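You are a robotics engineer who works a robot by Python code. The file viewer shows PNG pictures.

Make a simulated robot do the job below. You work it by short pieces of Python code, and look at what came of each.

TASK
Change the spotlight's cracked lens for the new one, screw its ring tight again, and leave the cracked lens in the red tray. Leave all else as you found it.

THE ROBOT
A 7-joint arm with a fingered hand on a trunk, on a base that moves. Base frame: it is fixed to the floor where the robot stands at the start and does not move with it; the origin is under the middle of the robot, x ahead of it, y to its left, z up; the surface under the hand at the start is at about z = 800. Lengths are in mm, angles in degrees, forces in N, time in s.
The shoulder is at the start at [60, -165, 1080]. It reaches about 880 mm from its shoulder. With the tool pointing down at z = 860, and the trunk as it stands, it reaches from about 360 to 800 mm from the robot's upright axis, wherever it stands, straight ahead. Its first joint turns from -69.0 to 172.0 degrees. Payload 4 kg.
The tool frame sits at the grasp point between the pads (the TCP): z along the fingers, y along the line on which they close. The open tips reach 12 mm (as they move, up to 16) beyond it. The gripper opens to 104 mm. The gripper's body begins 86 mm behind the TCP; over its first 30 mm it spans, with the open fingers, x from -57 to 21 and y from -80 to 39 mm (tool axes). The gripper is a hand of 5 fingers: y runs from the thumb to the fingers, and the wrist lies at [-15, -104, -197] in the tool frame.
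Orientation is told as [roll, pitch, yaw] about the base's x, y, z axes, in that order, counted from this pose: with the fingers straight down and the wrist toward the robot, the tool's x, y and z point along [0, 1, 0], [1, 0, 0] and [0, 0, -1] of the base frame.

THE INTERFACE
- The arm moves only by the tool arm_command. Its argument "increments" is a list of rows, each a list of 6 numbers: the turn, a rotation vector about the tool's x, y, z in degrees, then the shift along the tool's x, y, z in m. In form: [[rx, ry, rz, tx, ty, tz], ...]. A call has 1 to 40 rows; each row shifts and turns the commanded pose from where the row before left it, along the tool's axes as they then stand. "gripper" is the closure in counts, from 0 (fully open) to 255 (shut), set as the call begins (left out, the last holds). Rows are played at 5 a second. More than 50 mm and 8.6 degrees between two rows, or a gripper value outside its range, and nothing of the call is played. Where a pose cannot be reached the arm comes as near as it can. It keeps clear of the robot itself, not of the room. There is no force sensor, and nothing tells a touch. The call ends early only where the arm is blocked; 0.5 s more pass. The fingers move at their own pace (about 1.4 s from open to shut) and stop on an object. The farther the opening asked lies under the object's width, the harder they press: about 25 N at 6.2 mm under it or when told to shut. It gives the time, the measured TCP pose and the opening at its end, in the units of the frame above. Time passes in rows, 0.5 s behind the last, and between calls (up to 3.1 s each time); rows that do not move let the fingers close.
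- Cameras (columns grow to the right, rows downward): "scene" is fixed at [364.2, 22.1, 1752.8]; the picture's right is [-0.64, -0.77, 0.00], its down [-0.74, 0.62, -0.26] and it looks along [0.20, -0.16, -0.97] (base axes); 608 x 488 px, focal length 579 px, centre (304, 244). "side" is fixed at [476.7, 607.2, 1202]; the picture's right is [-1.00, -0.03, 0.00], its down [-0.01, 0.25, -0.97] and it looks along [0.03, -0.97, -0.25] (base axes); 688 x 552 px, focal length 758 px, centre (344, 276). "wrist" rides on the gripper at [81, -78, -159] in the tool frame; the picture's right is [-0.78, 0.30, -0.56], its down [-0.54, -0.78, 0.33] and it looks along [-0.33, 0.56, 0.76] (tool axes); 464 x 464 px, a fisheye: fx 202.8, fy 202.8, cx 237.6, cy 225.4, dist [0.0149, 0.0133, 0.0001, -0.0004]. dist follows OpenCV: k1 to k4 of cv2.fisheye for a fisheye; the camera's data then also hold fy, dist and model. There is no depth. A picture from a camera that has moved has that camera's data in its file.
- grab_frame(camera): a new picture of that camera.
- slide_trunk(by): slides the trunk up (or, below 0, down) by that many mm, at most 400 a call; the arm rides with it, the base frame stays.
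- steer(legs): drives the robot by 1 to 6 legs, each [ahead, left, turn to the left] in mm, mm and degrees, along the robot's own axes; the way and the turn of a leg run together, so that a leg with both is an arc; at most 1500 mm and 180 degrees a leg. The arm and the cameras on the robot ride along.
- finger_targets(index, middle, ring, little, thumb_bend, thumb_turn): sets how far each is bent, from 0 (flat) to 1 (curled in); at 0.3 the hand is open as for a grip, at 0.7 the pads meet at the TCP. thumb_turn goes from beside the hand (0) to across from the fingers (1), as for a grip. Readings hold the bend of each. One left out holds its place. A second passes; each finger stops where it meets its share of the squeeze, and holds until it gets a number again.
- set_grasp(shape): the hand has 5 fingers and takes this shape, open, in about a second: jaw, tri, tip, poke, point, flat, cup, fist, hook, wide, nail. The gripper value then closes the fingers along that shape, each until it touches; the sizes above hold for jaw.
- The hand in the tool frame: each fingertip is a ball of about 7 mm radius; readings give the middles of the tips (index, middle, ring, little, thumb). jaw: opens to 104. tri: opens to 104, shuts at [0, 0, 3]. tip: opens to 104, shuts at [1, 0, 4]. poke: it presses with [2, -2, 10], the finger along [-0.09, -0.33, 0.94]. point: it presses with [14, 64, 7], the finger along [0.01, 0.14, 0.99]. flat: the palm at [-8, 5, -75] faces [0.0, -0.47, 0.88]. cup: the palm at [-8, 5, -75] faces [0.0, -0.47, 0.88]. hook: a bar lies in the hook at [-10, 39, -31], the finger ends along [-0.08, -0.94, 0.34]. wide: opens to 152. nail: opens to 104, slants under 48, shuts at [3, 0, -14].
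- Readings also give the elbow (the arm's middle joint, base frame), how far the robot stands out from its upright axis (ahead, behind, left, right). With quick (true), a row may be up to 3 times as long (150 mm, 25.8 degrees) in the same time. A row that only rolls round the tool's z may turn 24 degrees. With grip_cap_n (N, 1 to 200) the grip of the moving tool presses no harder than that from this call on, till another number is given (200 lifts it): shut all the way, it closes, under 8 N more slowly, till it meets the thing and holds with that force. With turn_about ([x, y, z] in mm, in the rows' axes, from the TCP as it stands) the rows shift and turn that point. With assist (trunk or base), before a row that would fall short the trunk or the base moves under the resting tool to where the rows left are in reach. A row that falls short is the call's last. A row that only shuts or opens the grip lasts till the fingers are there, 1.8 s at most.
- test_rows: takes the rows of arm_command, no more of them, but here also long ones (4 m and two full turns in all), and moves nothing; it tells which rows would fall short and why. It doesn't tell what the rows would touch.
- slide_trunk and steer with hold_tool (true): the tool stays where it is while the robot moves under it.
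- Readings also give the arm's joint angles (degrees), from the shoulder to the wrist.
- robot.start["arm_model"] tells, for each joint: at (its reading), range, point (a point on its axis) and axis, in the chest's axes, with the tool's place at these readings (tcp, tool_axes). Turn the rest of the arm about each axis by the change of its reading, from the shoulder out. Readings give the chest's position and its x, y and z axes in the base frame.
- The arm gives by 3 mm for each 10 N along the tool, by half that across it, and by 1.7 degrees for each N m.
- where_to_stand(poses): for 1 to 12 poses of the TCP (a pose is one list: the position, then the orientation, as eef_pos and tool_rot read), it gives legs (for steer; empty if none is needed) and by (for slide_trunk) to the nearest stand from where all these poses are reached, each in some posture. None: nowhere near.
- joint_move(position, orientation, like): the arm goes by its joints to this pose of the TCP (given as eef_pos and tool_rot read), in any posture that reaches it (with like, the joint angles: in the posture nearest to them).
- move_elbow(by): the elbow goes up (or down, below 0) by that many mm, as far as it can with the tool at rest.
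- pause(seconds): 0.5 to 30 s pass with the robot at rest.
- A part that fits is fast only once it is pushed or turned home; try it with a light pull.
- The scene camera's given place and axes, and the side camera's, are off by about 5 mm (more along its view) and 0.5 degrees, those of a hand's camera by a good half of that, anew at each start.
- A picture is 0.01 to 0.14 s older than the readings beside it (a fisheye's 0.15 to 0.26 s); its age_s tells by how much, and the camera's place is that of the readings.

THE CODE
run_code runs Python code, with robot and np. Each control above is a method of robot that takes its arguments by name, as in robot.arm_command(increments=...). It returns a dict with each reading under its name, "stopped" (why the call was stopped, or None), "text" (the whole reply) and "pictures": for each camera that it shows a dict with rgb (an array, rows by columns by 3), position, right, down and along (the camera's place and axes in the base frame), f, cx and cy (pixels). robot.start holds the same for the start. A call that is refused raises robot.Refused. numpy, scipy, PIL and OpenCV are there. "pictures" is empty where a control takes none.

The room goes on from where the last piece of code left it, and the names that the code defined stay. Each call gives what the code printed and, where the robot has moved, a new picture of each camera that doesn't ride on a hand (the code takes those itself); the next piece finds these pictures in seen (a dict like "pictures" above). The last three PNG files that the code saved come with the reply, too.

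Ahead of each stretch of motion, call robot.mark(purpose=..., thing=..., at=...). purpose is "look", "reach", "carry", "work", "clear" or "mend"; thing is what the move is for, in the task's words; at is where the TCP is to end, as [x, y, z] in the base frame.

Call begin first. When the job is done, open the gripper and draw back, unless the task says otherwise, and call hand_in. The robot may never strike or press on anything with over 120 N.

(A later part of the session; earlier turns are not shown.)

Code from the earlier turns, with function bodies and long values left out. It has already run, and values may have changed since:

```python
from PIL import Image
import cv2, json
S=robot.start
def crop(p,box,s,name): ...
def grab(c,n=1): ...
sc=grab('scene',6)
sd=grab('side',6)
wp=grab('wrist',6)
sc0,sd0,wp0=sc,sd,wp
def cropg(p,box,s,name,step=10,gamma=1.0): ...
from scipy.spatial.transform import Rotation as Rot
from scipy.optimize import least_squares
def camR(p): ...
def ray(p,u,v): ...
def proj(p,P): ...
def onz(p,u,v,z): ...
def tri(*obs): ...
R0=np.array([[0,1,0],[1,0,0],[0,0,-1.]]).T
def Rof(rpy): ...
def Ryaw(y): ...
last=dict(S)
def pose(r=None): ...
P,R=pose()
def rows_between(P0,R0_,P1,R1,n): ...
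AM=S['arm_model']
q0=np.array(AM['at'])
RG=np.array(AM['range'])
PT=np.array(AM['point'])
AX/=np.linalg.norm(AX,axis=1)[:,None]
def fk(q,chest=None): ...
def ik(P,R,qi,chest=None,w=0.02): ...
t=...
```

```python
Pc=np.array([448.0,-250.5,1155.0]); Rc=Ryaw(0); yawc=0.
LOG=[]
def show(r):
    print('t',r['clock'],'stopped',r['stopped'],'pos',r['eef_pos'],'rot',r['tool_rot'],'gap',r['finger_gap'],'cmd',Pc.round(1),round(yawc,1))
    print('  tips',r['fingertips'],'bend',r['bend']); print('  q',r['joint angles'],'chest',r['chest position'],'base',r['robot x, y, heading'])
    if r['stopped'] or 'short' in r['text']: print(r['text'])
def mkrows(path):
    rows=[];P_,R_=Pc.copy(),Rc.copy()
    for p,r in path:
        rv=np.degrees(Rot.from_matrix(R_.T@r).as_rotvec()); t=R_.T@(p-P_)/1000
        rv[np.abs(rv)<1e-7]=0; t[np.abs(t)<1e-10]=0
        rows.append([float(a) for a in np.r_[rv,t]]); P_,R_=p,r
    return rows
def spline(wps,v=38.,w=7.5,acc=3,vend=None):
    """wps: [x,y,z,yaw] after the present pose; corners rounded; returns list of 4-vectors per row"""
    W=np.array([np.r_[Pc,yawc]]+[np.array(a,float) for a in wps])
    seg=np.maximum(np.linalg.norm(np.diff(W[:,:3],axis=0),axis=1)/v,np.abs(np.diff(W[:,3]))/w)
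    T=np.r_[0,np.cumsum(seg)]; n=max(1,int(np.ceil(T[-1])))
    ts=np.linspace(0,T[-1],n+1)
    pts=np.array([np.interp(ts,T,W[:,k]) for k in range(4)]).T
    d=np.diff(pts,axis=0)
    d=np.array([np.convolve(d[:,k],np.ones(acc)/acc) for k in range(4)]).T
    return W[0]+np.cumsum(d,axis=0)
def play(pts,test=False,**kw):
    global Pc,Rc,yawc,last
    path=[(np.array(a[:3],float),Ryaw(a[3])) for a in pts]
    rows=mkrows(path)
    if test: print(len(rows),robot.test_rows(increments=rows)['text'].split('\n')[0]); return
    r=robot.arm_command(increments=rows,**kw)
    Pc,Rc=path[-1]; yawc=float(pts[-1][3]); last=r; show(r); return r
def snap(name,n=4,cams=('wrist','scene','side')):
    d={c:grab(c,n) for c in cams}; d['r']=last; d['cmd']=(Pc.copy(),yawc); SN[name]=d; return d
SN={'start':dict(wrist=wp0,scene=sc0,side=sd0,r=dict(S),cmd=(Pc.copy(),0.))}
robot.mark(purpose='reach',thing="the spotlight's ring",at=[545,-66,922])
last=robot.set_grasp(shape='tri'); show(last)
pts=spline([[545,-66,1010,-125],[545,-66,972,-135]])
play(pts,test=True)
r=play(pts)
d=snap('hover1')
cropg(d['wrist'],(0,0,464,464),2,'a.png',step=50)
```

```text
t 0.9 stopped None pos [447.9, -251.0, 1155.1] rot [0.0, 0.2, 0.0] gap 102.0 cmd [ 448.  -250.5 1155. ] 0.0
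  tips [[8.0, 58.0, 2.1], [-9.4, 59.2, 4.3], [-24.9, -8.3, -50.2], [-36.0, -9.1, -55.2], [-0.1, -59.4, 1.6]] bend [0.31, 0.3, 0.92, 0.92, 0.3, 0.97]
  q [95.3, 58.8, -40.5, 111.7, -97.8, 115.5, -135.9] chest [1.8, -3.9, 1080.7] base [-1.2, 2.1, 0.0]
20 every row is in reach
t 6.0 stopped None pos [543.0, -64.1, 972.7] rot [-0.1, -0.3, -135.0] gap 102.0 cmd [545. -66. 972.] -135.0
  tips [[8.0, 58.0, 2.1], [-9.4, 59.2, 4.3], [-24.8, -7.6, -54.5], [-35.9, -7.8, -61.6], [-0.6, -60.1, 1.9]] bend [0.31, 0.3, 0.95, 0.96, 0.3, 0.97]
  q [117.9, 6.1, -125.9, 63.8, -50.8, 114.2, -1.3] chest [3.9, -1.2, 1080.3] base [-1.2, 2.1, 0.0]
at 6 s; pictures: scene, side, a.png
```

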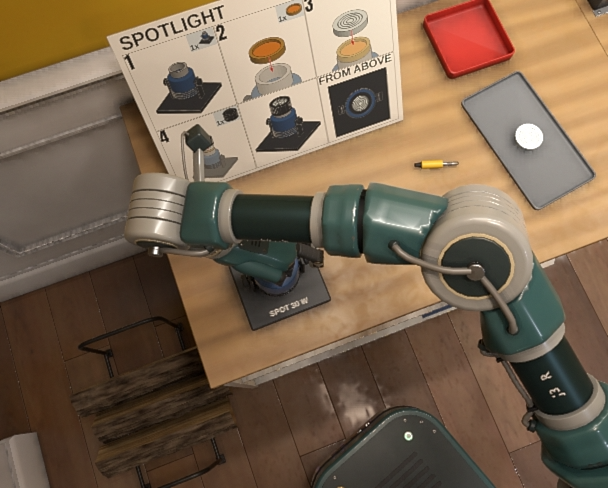

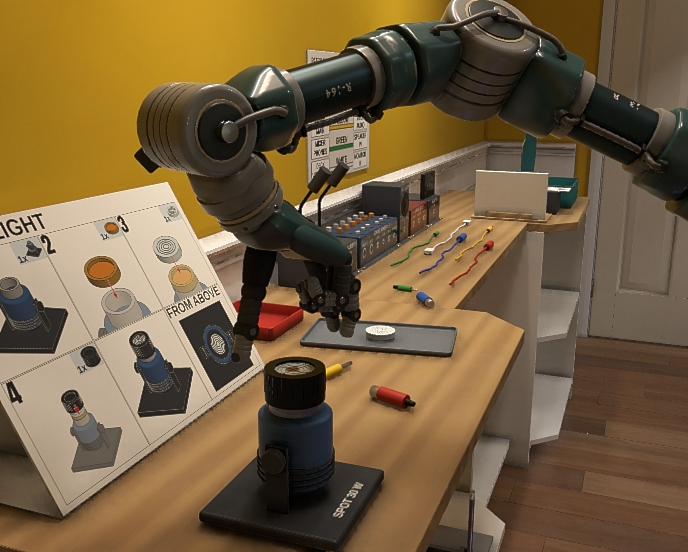

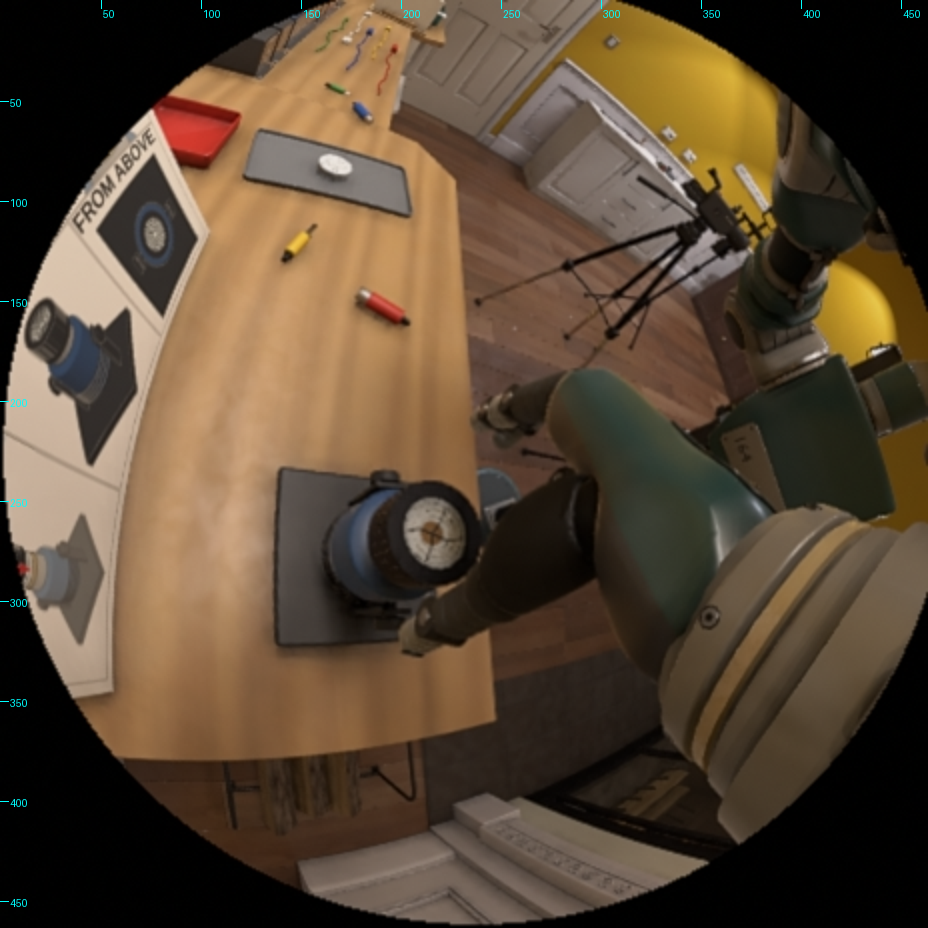

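```python
for k,d_ in SN.items():
    P,R=pose(d_['r']); w_=d_['wrist']; print(k,(w_['position']-P)@R, '\n',np.array2string(camR(w_)@R,precision=4))
w1=SN['hover1']['wrist']; sc1=SN['hover1']['scene']; sd1=SN['hover1']['side']
cropg(w1,(125,220,255,335),8,'a.png',gamma=.7)
cropg(w1,(30,40,220,175),6,'b.png',gamma=.8)
cropg(sc1,(310,40,608,260),4,'c.png',gamma=.8)
```

```text
start [  81.7   -80.06 -159.32] 
 [[-0.7764  0.2943 -0.5574]
 [-0.5347 -0.7757  0.3352]
 [-0.3339  0.5583  0.7595]]
hover1 [  81.75  -79.07 -159.56] 
 [[-0.7762  0.2979 -0.5556]
 [-0.5355 -0.7768  0.3315]
 [-0.3328  0.5548  0.7625]]
at 6 s; pictures: a.png, b.png, c.png
```

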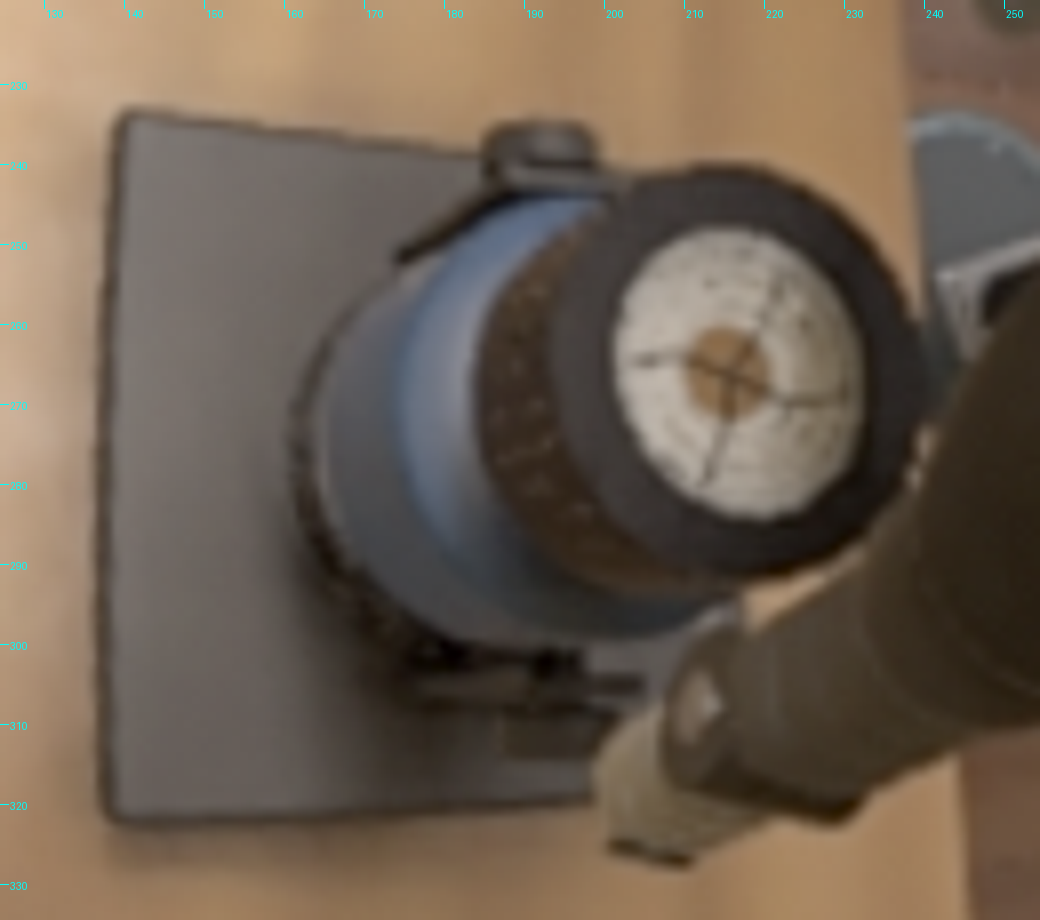

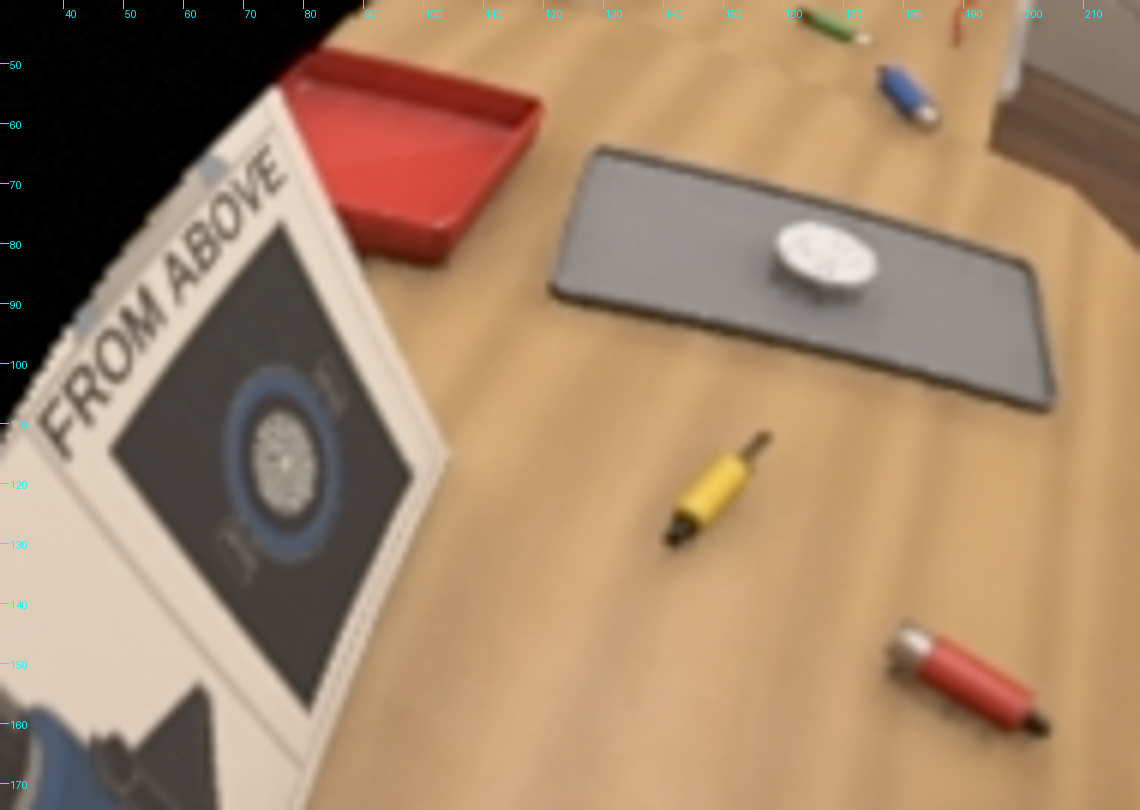

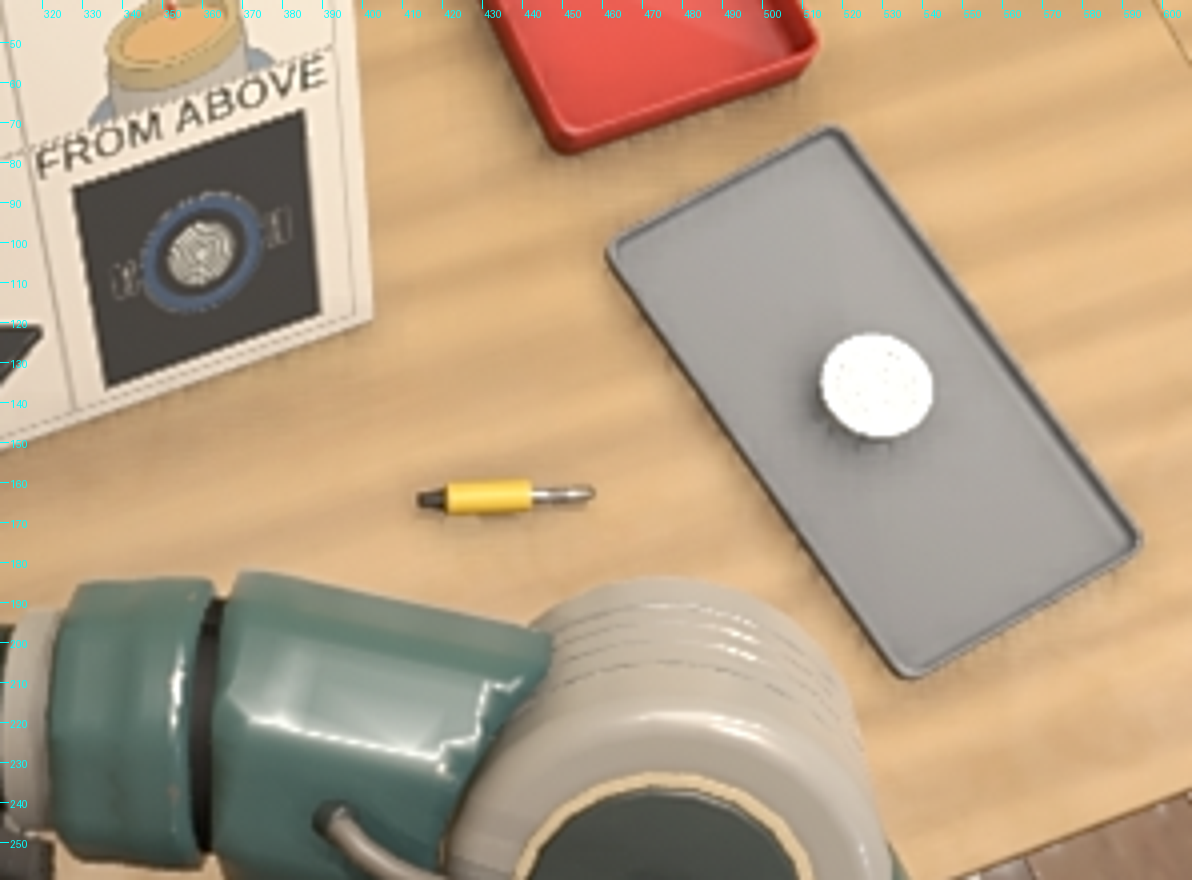

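```python
def subcorner(p,u,v,win=4):
    g=cv2.cvtColor(p['rgb'],cv2.COLOR_RGB2GRAY).astype(np.float32)
    c=np.array([[[u,v]]],np.float32); cv2.cornerSubPix(g,c,(win,win),(-1,-1),(3,40,.001)); return c[0,0].astype(float)
def blob(p,u,v,rad,score,frac=.5):
    a=p['rgb'].astype(float); x0,y0=max(0,int(u-rad)),max(0,int(v-rad)); sub=a[y0:int(v+rad)+1,x0:int(u+rad)+1]
    k=6; s=cv2.resize(score(sub).astype(np.float32),None,fx=k,fy=k,interpolation=cv2.INTER_CUBIC)
    ci=(int((v-y0+.5)*k),int((u-x0+.5)*k))
    hi=np.percentile(s[ci[0]-9:ci[0]+9,ci[1]-9:ci[1]+9],70); lo=np.median(np.r_[s[0],s[-1],s[:,0],s[:,-1]])
    m=(s>lo+frac*(hi-lo)).astype(np.uint8)
    cs,_=cv2.findContours(m,cv2.RETR_EXTERNAL,cv2.CHAIN_APPROX_NONE)
    c=max(cs,key=lambda c:cv2.pointPolygonTest(c,(ci[1],ci[0]),True)); M=cv2.moments(c)
    return np.array([(M['m10']/M['m00']+.5)/k-.5+x0,(M['m01']/M['m00']+.5)/k-.5+y0]), (c[:,0]+.5)/k-.5+[x0,y0]
white=lambda a:a.min(2); red=lambda a:(a[...,0]-a[...,1])/(a[...,0]+a[...,1]+10); yel=lambda a:(a[...,1]-a[...,2])/(a[...,1]+a[...,2]+10); brown=lambda a:(a[...,0]-a[...,2])/(a[...,0]+a[...,2]+10)
V={'sc':sc0,'sc1':sc1,'sd':sd0,'w0':wp0,'w1':w1}
OBS=[]
def add(n,view,uv,s=.4): OBS.append((n,view,np.array(uv,float),s))
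for vw,u,v,r_ in (('sc1',528.5,135.5,20),('sd',379.7,329.7,20),('w0',253.5,327.5,11),('w1',167,82,12)): add('newlens',vw,blob(V[vw],u,v,r_,white)[0],.3)
for vw,u,v,r_ in (('sc',426,231,20),('sd',392,396,24),('w0',175,297.5,14),('w1',191,153,16)): add('redplug',vw,blob(V[vw],u,v,r_,red)[0],.5)
for vw,u,v,r_ in (('sc',432,163.5,16),('w0',215.5,284,11),('w1',148.5,121,12)): add('yelplug',vw,blob(V[vw],u,v,r_,yel)[0],.4)
for vw,u,v,r_ in (('sc',271.8,257,7),('sd',291.6,368.6,8),('w0',114,187.7,5),('w1',215.5,266,8)): add('spot',vw,blob(V[vw],u,v,r_,brown)[0],.3)
for n,l in {'sqTL':(('sc',327.5,86),('sd',179.5,320.5),('w0',207,225),('w1',47.5,114.5)),'sqTR':(('sc',385.5,66.5),('sd',220,300),('w1',76.3,76)),
            'sqBR':(('sc',389.7,117.7),('sd',253,364),('w1',98.5,118.7)),'sqBL':(('sc',335.7,136.7),('sd',216,391),('w0',229,251),('w1',81,158.5))}.items():
    for vw,u,v in l: add(n,vw,subcorner(V[vw],u,v,3),.5)
for vw,uv in (('sc',(223.6,253.6)),('w1',(137,322.6))): add('plA',vw,uv,.8)
for vw,uv in (('sc',(300.3,224.2)),('w1',(138.7,232.8)),('w0',(147.8,218.8))): add('plB',vw,uv,.8)
for o in OBS: print(o[0],o[1],o[2])
def corr(p,e):
    q=dict(p); C=camR(p); C2=Rot.from_rotvec(np.radians(e[3:])).as_matrix()@C
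    q['position']=p['position']+C.T@e[:3]; q['right'],q['down'],q['along']=C2; return q
def grp(vw): return 0 if vw.startswith('sc') else 1 if vw.startswith('sd') else 2
def bundle(verbose=True):
    global E,PTS,PP
    names=sorted({o[0] for o in OBS})
    X0=np.array([tri(*[(V[o[1]],*o[2]) for o in OBS if o[0]==n])[0] for n in names])
    def f(x):
        E_=x[:18].reshape(3,6); pp=x[18:20]; X=x[20:].reshape(-1,3); Vc={k:corr(V[k],E_[grp(k)]) for k in V}
        res=[(proj(Vc[o[1]],X[names.index(o[0])])-o[2]+(pp if grp(o[1])==2 else -.5))/o[3] for o in OBS]
        return np.r_[np.ravel(res),np.ravel(E_/np.array([[4,4,7,.4,.4,.4],[4,4,7,.4,.4,.4],[2.5,2.5,3.5,.25,.25,.25]])),(pp+.25)/.3]
    s=least_squares(f,np.r_[np.zeros(20),X0.ravel()],loss='soft_l1',f_scale=2)
    E=s.x[:18].reshape(3,6); PP=s.x[18:20]; PTS=dict(zip(names,s.x[20:].reshape(-1,3)))
    sdv=np.sqrt(np.diag(np.linalg.inv(s.jac.T@s.jac)))
    print(E,PP,'\n',sdv[:18].reshape(3,6))
    for i,n in enumerate(names):
        print(n,PTS[n],sdv[20+3*i:23+3*i],[(o[1],tuple((s.fun[2*j:2*j+2]*o[3]).round(1).tolist())) for j,o in enumerate(OBS) if o[0]==n] if verbose else '')
def cal(p):
    g=2 if p.get('model')=='fisheye' else 0 if p['rgb'].shape[1]==608 else 1
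    q=corr(p,E[g]); o=PP if g==2 else (-.5,-.5); q['cx']=p['cx']+o[0]; q['cy']=p['cy']+o[1]; return q
bundle()
```

```text
newlens sc1 [528.89 135.79]
newlens sd [379.98 329.68]
newlens w0 [253.58 327.35]
newlens w1 [167.34  81.66]
redplug sc [426.02 231.99]
redplug sd [392.06 396.94]
redplug w0 [174.1  297.74]
redplug w1 [192.26 154.23]
yelplug sc [431.05 163.94]
yelplug w0 [214.9  283.43]
yelplug w1 [148.47 121.59]
spot sc [271.79 257.1 ]
spot sd [290.89 368.8 ]
spot w0 [114.28 187.66]
spot w1 [215.46 266.17]
sqTL sc [327.45  86.4 ]
sqTL sd [178.28 320.69]
sqTL w0 [206.16 224.34]
sqTL w1 [ 47.5 114.6]
sqTR sc [385.31  66.62]
sqTR sd [218.62 300.  ]
sqTR w1 [76.17 76.12]
sqBR sc [389.87 117.86]
sqBR sd [253.28 364.41]
sqBR w1 [ 98.69 118.91]
sqBL sc [336.2  136.96]
sqBL sd [216.06 391.27]
sqBL w0 [228.64 250.7 ]
sqBL w1 [ 80.85 158.43]
plA sc [223.6 253.6]
plA w1 [137.  322.6]
plB sc [300.3 224.2]
plB w1 [138.7 232.8]
plB w0 [147.8 218.8]
[[-3.2   0.42  4.01 -0.03  0.14 -0.01]
 [ 0.67 -1.89  4.17 -0.45 -0.14  0.47]
 [ 1.9   1.81  1.24  0.07 -0.2   0.06]] [-0.28 -0.29] 
 [[3.04 3.02 4.71 0.19 0.19 0.19]
 [2.4  3.   4.96 0.19 0.16 0.27]
 [1.71 1.15 2.34 0.18 0.18 0.15]]
newlens [ 453.11 -559.06  819.16] [1.45 3.01 4.63] [('sc1', (-0.1, -0.2)), ('sd', (0.0, -0.1)), ('w0', (-0.2, 0.2)), ('w1', (-0.0, 0.1))]
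plA [631.07 -20.6  811.88] [1.23 1.35 6.16] [('sc', (-0.1, 0.0)), ('w1', (0.0, -0.1))]
plB [ 587.26 -151.    814.94] [1.   1.11 5.14] [('sc', (0.0, -0.1)), ('w1', (0.2, 0.3)), ('w0', (0.5, 0.1))]
redplug [ 440.95 -303.92  813.15] [1.1  1.34 4.1 ] [('sc', (0.0, 0.2)), ('sd', (-0.1, -0.1)), ('w0', (-0.2, 0.2)), ('w1', (-0.3, -0.0))]
spot [545.73 -64.01 942.37] [0.58 0.61 3.06] [('sc', (-0.1, 0.0)), ('sd', (0.0, -0.0)), ('w0', (0.1, 0.2)), ('w1', (0.0, 0.0))]
sqBL [ 667.96 -302.95  815.67] [0.97 1.88 4.16] [('sc', (1.0, -0.2)), ('sd', (-0.2, 0.3)), ('w0', (-21.8, -24.8)), ('w1', (0.1, -0.5))]
sqBR [ 633.89 -396.86  817.93] [1.01 2.26 4.28] [('sc', (0.3, 0.5)), ('sd', (-0.3, -0.1)), ('w1', (-0.2, -0.0))]
sqTL [ 716.16 -317.69  905.49] [1.28 1.94 3.72] [('sc', (0.2, 0.1)), ('sd', (0.2, 0.2)), ('w0', (26.4, -20.1)), ('w1', (0.2, 0.3))]
sqTR [ 682.68 -413.19  906.52] [1.24 2.43 3.86] [('sc', (-0.1, -0.1)), ('sd', (0.2, -0.0)), ('w1', (-0.1, 0.1))]
yelplug [ 525.4  -393.61  815.08] [0.97 1.96 4.43] [('sc', (-0.3, -0.1)), ('w0', (0.2, 0.5)), ('w1', (0.1, 0.0))]
at 6 s; pictures: none, as the robot has not moved
```

```python
OBS=[(('sqBL' if o[0]=='sqTL' else 'sqBR'),)+o[1:] if (o[1]=='w0' and o[0] in('sqTL','sqBL')) else o for o in OBS]
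bundle()
from PIL import ImageDraw
def circ(c,r,n=72):
    a=np.linspace(0,2*np.pi,n); return np.c_[c[0]+r*np.cos(a),c[1]+r*np.sin(a),np.full(n,c[2])]
def overlay(p,box,s,name,curves,gamma=.7,dots=()):
    im=cropg(p,box,s,None,gamma=gamma); d=ImageDraw.Draw(im); q=cal(p)
    cols=[(0,255,0),(255,0,255),(255,255,0),(0,200,255),(255,80,80)]
    for i,c in enumerate(curves):
        for u,v in (proj(q,c)-box[:2]+.5)*s: d.ellipse([u-1,v-1,u+1,v+1],fill=cols[i%5])
    for c in dots:
        u,v=(proj(q,c)-box[:2]+.5)*s; d.ellipse([u-3,v-3,u+3,v+3],outline=(255,0,0))
    if name: im.save(name)
    return im
def fitcirc(p,cont,z):
    q=cal(p); X=np.array([onz(q,u,v,z) for u,v in cont])[:,:2]
    s=least_squares(lambda x:np.linalg.norm(X-x[:2],axis=1)-x[2],np.r_[X.mean(0),20],loss='soft_l1',f_scale=.3); return s.x,np.std(s.fun)
zt=PTS['spot'][2]+2.5
for vw,u,v,r_ in (('sc',278,264,17),('w0',110,192,14),('w1',221,275,28)):
    print(vw,fitcirc(V[vw],blob(V[vw],u,v,r_,white)[1],zt))
c=fitcirc(sc0,blob(sc0,278,264,17,white)[1],zt)[0]
cv_=[circ([c[0],c[1],zt],28.7),circ([c[0],c[1],zt],c[2]),circ([c[0],c[1],zt-31],28.7),circ([c[0],c[1],zt-42],25)]
overlay(sd0,(245,345,345,435),9,'a.png',cv_,gamma=.55)
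overlay(w1,(165,225,255,310),9,'b.png',cv_)
```

```text
[[-2.34 -1.19  1.53  0.13  0.22  0.04]
 [ 1.68 -0.37  0.53 -0.5  -0.14  0.08]
 [ 2.18  2.02  1.42  0.18 -0.11  0.01]] [-0.29 -0.32] 
 [[2.93 3.   4.51 0.19 0.18 0.19]
 [2.4  2.93 4.71 0.18 0.16 0.23]
 [1.69 1.14 2.29 0.18 0.16 0.15]]
newlens [ 452.55 -559.26  817.92] [1.43 2.87 4.5 ] [('sc1', (0.1, -0.0)), ('sd', (-0.0, -0.0)), ('w0', (-0.1, -0.1)), ('w1', (-0.0, 0.0))]
plA [631.39 -19.46 808.56] [1.23 1.32 6.2 ] [('sc', (-0.0, 0.0)), ('w1', (0.0, -0.0))]
plB [ 587.2  -150.72  812.56] [1.   1.11 5.12] [('sc', (0.2, -0.2)), ('w1', (0.2, 0.4)), ('w0', (0.4, -0.0))]
redplug [ 440.51 -304.    811.35] [1.07 1.31 4.  ] [('sc', (0.0, 0.1)), ('sd', (0.1, -0.1)), ('w0', (-0.2, -0.1)), ('w1', (-0.4, -0.1))]
spot [545.51 -63.5  941.48] [0.57 0.58 3.03] [('sc', (0.0, -0.1)), ('sd', (0.0, 0.0)), ('w0', (-0.0, -0.1)), ('w1', (0.0, -0.0))]
sqBL [ 667.84 -299.52  817.55] [0.93 1.46 3.99] [('w0', (0.2, 0.2)), ('sc', (-0.0, 0.1)), ('sd', (-0.2, -0.1)), ('w1', (0.2, 0.1))]
sqBR [ 633.8  -395.61  818.22] [0.98 1.97 4.14] [('sc', (0.1, 0.4)), ('sd', (-0.2, -0.1)), ('w1', (-0.1, -0.0)), ('w0', (0.2, -0.0))]
sqTL [ 716.04 -316.19  906.88] [1.23 1.84 3.64] [('sc', (-0.1, -0.1)), ('sd', (0.1, 0.0)), ('w1', (-0.0, -0.0))]
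sqTR [ 682.31 -411.92  907.26] [1.2  2.31 3.79] [('sc', (-0.1, -0.1)), ('sd', (0.1, 0.1)), ('w1', (0.0, -0.2))]
yelplug [ 525.04 -393.78  813.46] [0.95 1.86 4.32] [('sc', (-0.2, -0.0)), ('w0', (0.2, 0.2)), ('w1', (0.1, 0.1))]
sc (array([542.08, -62.97,  18.71]), np.float64(1.291902065860418))
w0 (array([542.37, -63.82,  18.72]), np.float64(0.2073237525450364))
w1 (array([546.54, -64.52,  17.2 ]), np.float64(2.450139824712401))
at 6 s; pictures: a.png, b.png
```

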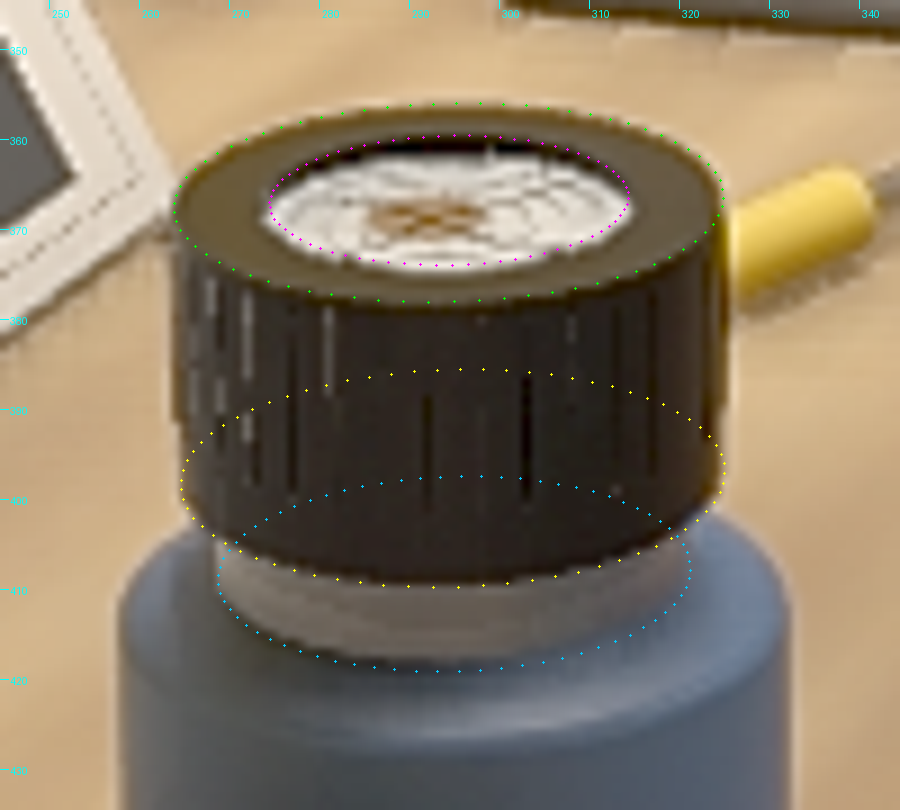

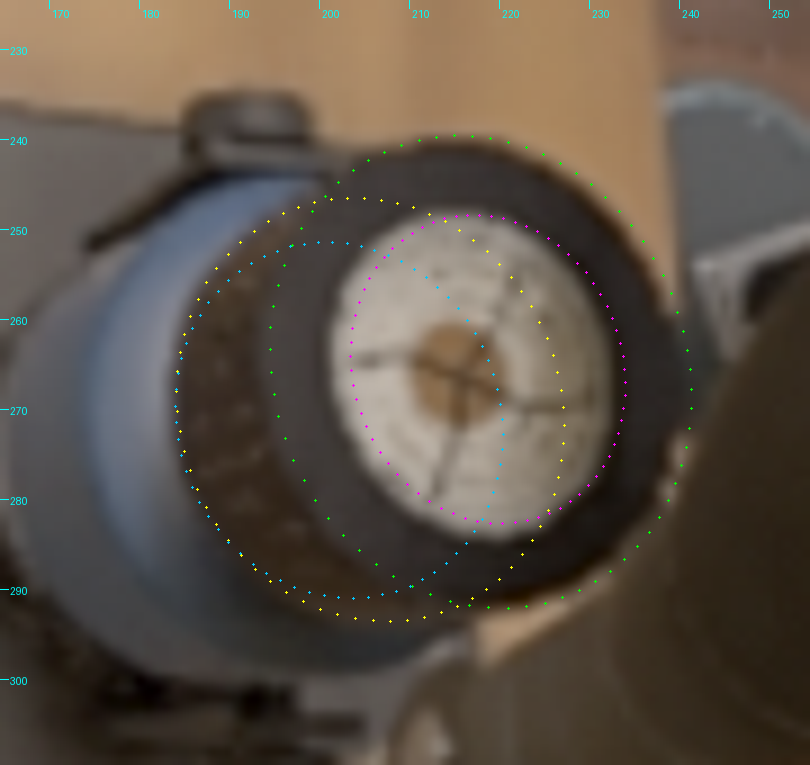

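```python
def tips(r=None):
    r=r or last; P,R=pose(r); return np.array(r['fingertips'])@R.T+P
def ball(p,c,r=7):
    q=cal(p); d=c-q['position']; d/=np.linalg.norm(d); a=np.cross(d,[0,0,1.]); a/=np.linalg.norm(a); b=np.cross(d,a); t=np.linspace(0,2*np.pi,24)
    return c+r*(np.outer(np.cos(t),a)+np.outer(np.sin(t),b))
T_=tips(); overlay(sd1,(220,280,380,400),6,'a.png',[ball(sd1,T_[i]) for i in (0,1,4)],gamma=.6)
r=play(spline([[545,-65.5,933,-135]],v=14,acc=2),gripper=50)
snap('down1',2)
r=play([np.r_[Pc,yawc]],gripper=255)
d=snap('grip1')
def ringc(r=None):
    r=r or last; t=np.array(r['fingertips'])[[0,1,4]]
    s=least_squares(lambda x:np.linalg.norm(t[:,:2]-x[:2],axis=1)-x[2],[0,0,35]); return s.x
print(ringc())
T_=tips(); overlay(d['side'],(220,310,380,430),6,'b.png',[ball(sd1,T_[i]) for i in (0,1,4)],gamma=.6)
cropg(d['wrist'],(150,180,320,330),6,'c.png',gamma=.7)
```

```text
t 7.3 stopped None pos [543.0, -63.7, 933.4] rot [-0.1, -0.3, -135.0] gap 82.5 cmd [545.  -65.5 933. ] -135.0
  tips [[7.8, 47.1, 3.8], [-7.7, 47.4, 4.0], [-24.8, -7.6, -54.5], [-37.7, -8.0, -62.0], [-0.6, -48.4, 3.4]] bend [0.38, 0.38, 0.95, 0.96, 0.38, 0.98]
  q [114.6, 6.3, -126.5, 65.1, -52.4, 110.7, -0.1] chest [4.0, -1.2, 1080.3] base [-1.2, 2.1, 0.0]
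t 9.2 stopped None pos [543.4, -63.9, 933.4] rot [-0.1, -0.3, -135.0] gap 46.0 cmd [545.  -65.5 933. ] -135.0
  tips [[9.3, 31.3, 3.5], [-8.9, 32.0, 4.8], [-25.3, -8.1, -60.3], [-36.0, -8.2, -65.7], [0.7, -33.0, 3.2]] bend [0.52, 0.51, 0.98, 0.99, 0.55, 1.0]
  q [114.6, 6.3, -126.5, 65.1, -52.4, 110.7, -0.1] chest [4.2, -1.3, 1080.3] base [-1.2, 2.1, 0.0]
[-1.02 -0.04 33.  ]
at 9 s; pictures: scene, side, a.png, b.png, c.png
```

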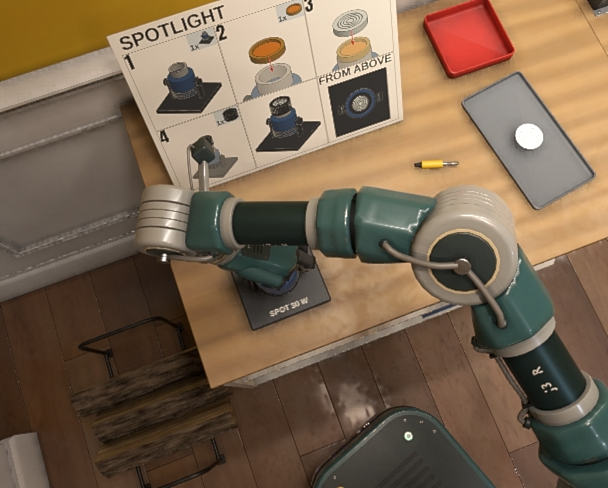

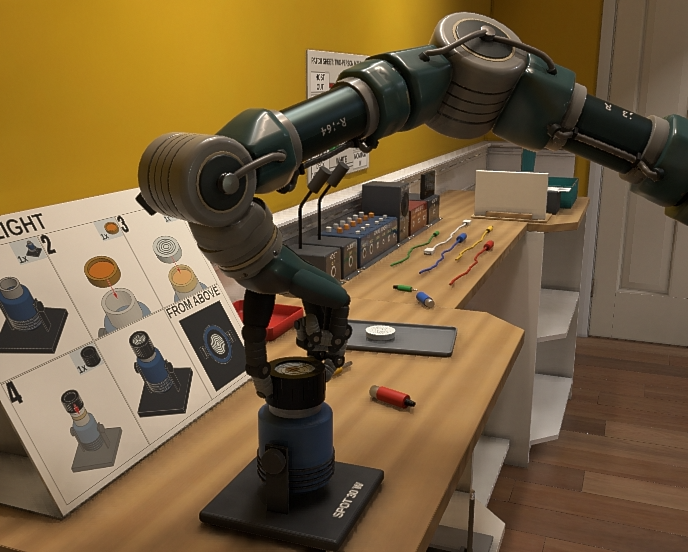

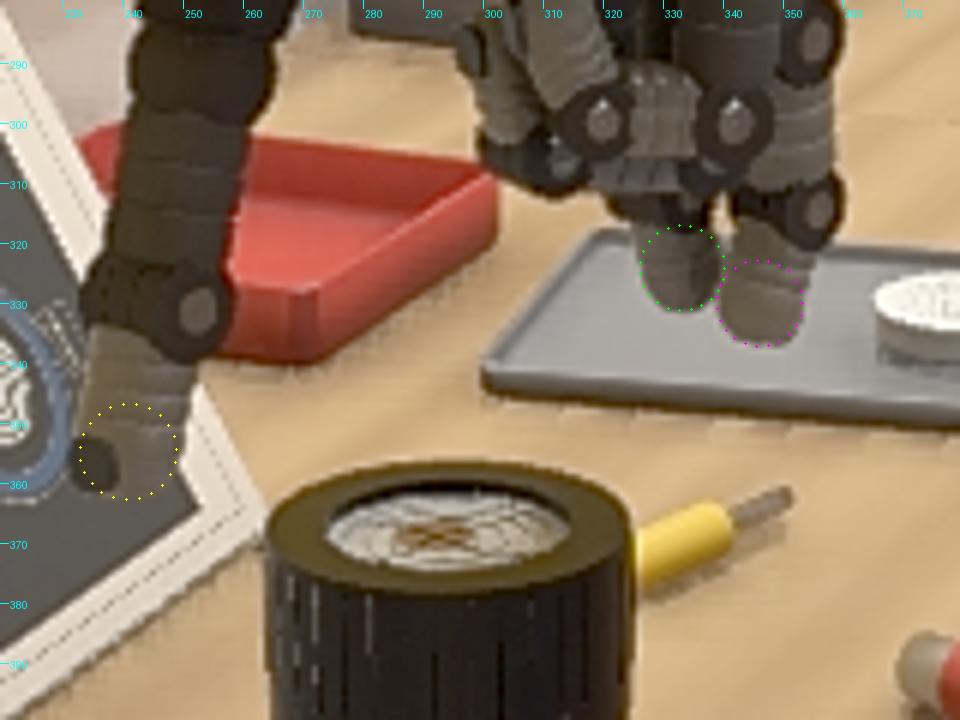

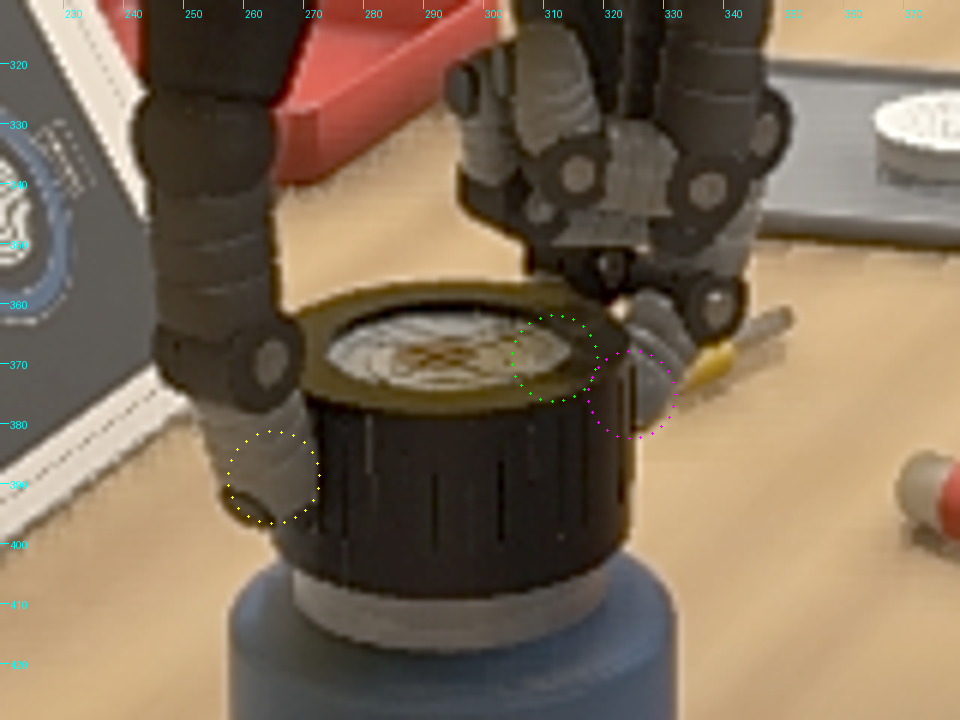

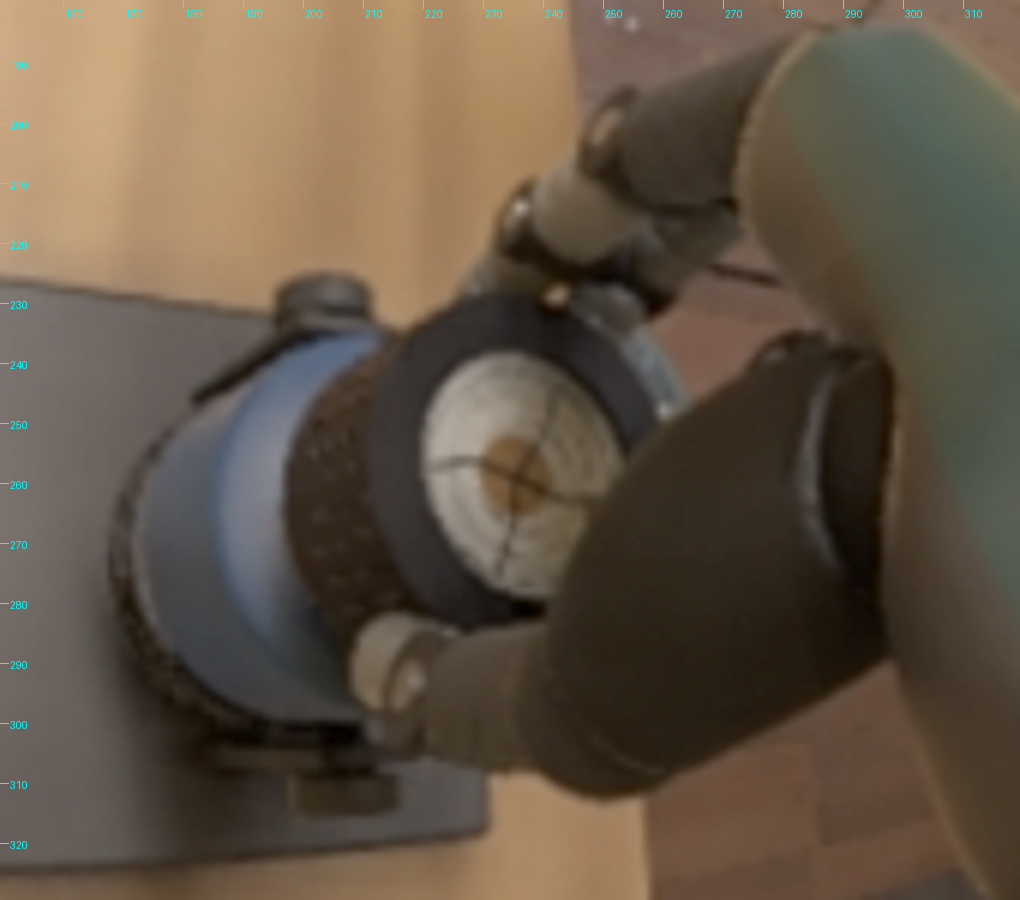

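```python
robot.mark(purpose='work',thing="unscrew the spotlight's ring",at=[543,-64,935])
r=play(spline([[545,-65.5,933.3,-90]],w=7.5,acc=2))
d=snap('turn1a'); print(ringc())
def toolcam(d_):
    P,R=pose(d_['r']); w_=d_['wrist']; return (w_['position']-P)@R, camR(w_)@R
for k,d_ in SN.items(): print(k,toolcam(d_)[0])
cropg(d['side'],(190,310,400,552),4.5,'b.png',gamma=.55)
cropg(d['wrist'],(150,180,320,330),6,'c.png',gamma=.7)
```

```text
t 10.9 stopped None pos [545.9, -63.1, 933.0] rot [0.3, 0.1, -90.2] gap 44.1 cmd [545.  -65.5 933.3] -90.0
  tips [[8.8, 29.7, 3.7], [-8.9, 31.2, 4.1], [-24.0, -5.2, -65.2], [-37.3, -5.8, -70.5], [0.8, -33.5, 3.1]] bend [0.52, 0.52, 1.0, 1.0, 0.55, 0.99]
  q [120.8, 9.9, -125.0, 85.7, -73.2, 99.8, -28.6] chest [4.4, -0.5, 1079.9] base [-1.2, 2.1, 0.0]
[-2.71 -0.95 32.74]
start [  81.7   -80.06 -159.32]
hover1 [  81.75  -79.07 -159.56]
down1 [  82.24  -78.86 -158.96]
grip1 [  82.1   -78.86 -158.96]
turn1a [  80.07  -79.76 -161.04]
at 11 s; pictures: scene, side, b.png, c.png
```

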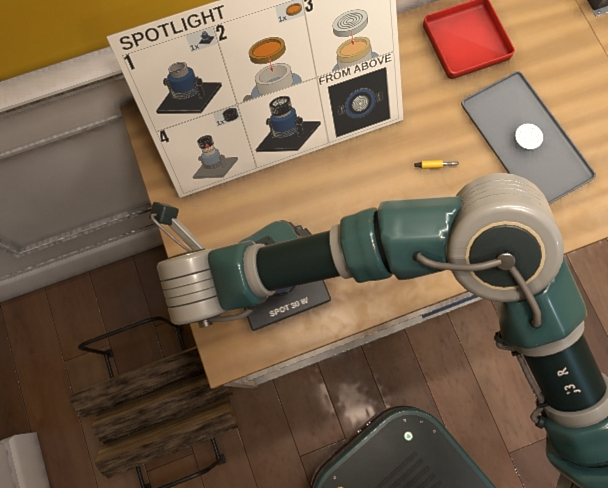

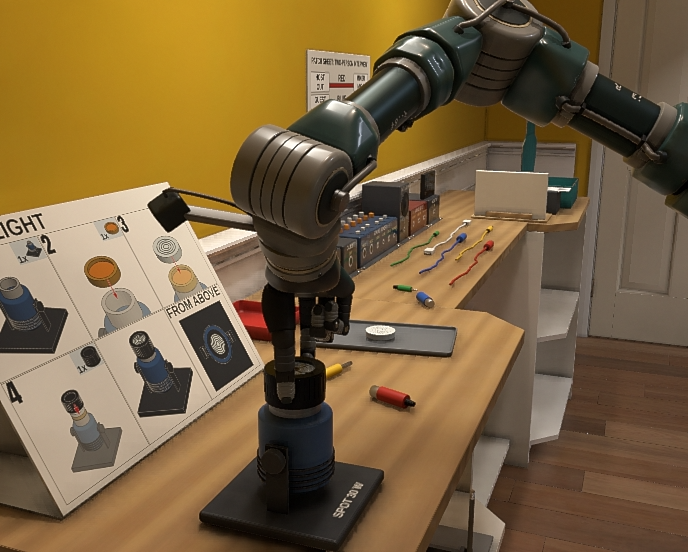

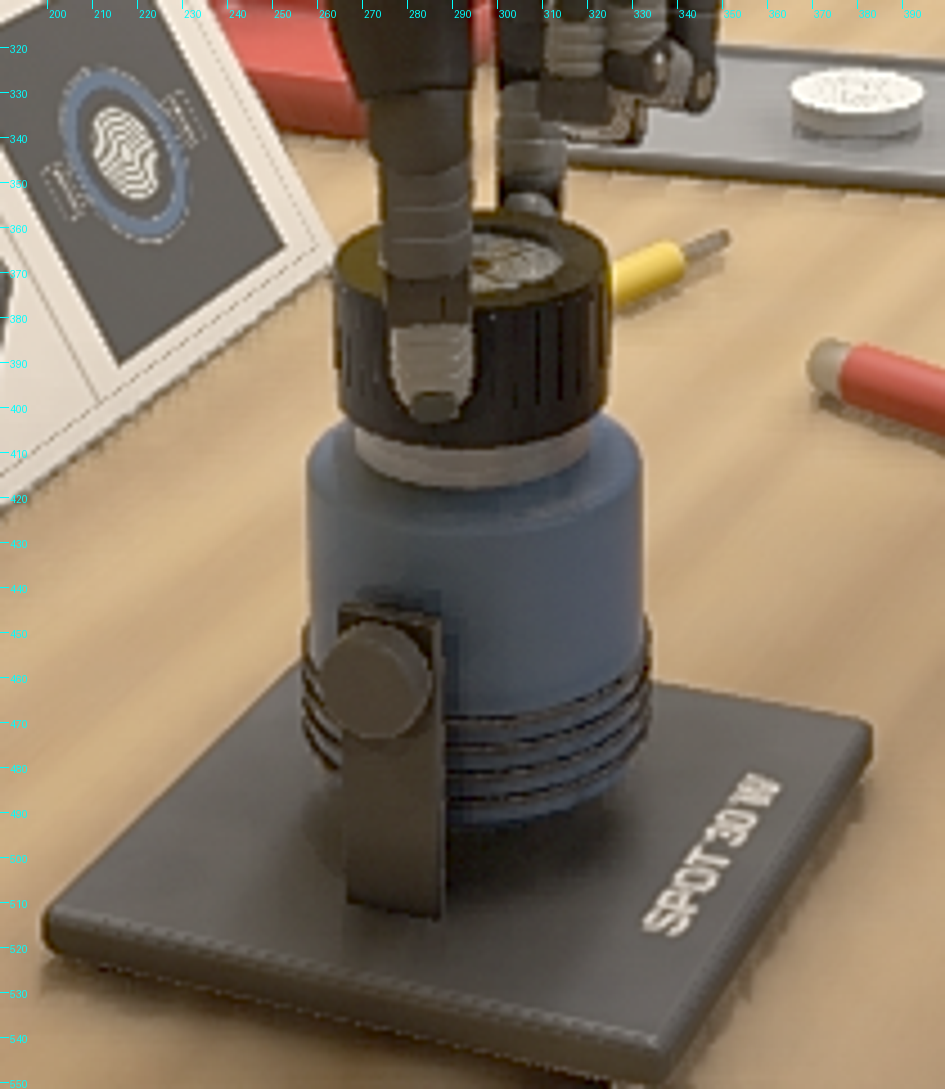

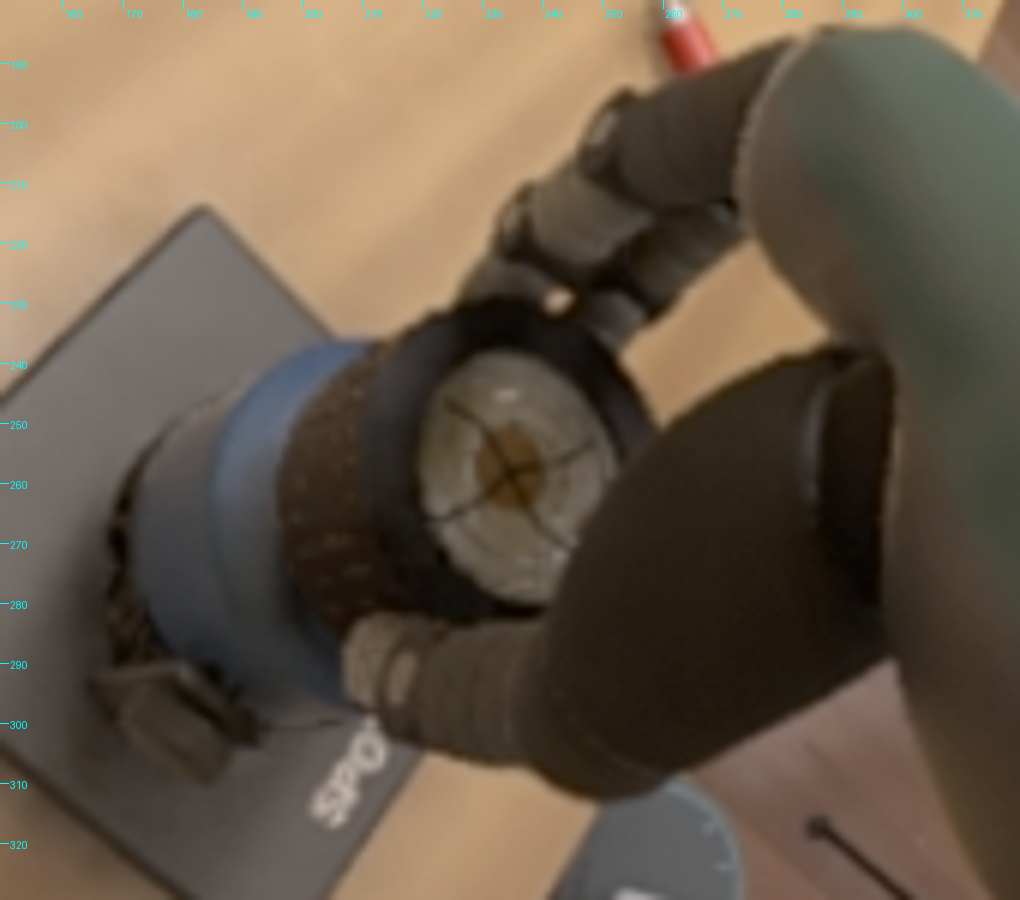

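```python
pts=spline([[544.3,-66,935.5,40]],w=11,acc=2)
play(pts,test=True)
try: r=play(pts)
except robot.Refused as e:
    print('refused',e); r=play(spline([[544.3,-66,935.5,40]],w=8.4,acc=2))
d=snap('turn1b'); print(ringc(),toolcam(d)[0])
def cmp_side(keys,name,box=(245,335,345,435),s=5):
    ims=[cropg(SN[k]['side'],box,s,None,gamma=.55) for k in keys]
    W=Image.new('RGB',(sum(i.width for i in ims),ims[0].height)); x=0
    for i in ims: W.paste(i,(x,0)); x+=i.width
    W.save(name)
cmp_side(['start','turn1a','turn1b'],'b.png')
cropg(d['wrist'],(150,180,320,330),6,'c.png',gamma=.7)
```

```text
13 every row is in reach
t 13.9 stopped None pos [541.8, -61.9, 934.3] rot [0.2, 0.0, 40.5] gap 42.7 cmd [544.3 -66.  935.5] 40.0
  tips [[10.4, 30.6, 4.1], [-7.0, 31.2, 3.9], [-24.0, -5.2, -65.2], [-37.3, -5.8, -70.5], [0.4, -32.7, 3.4]] bend [0.52, 0.51, 1.0, 1.0, 0.55, 1.0]
  q [121.9, 44.2, -121.6, 109.7, -86.3, 40.6, -155.3] chest [3.4, -0.6, 1081.0] base [-1.2, 2.1, 0.0]
[ 0.62 -0.3  32.41] [  81.95  -78.82 -159.21]
at 14 s; pictures: scene, side, b.png, c.png
```

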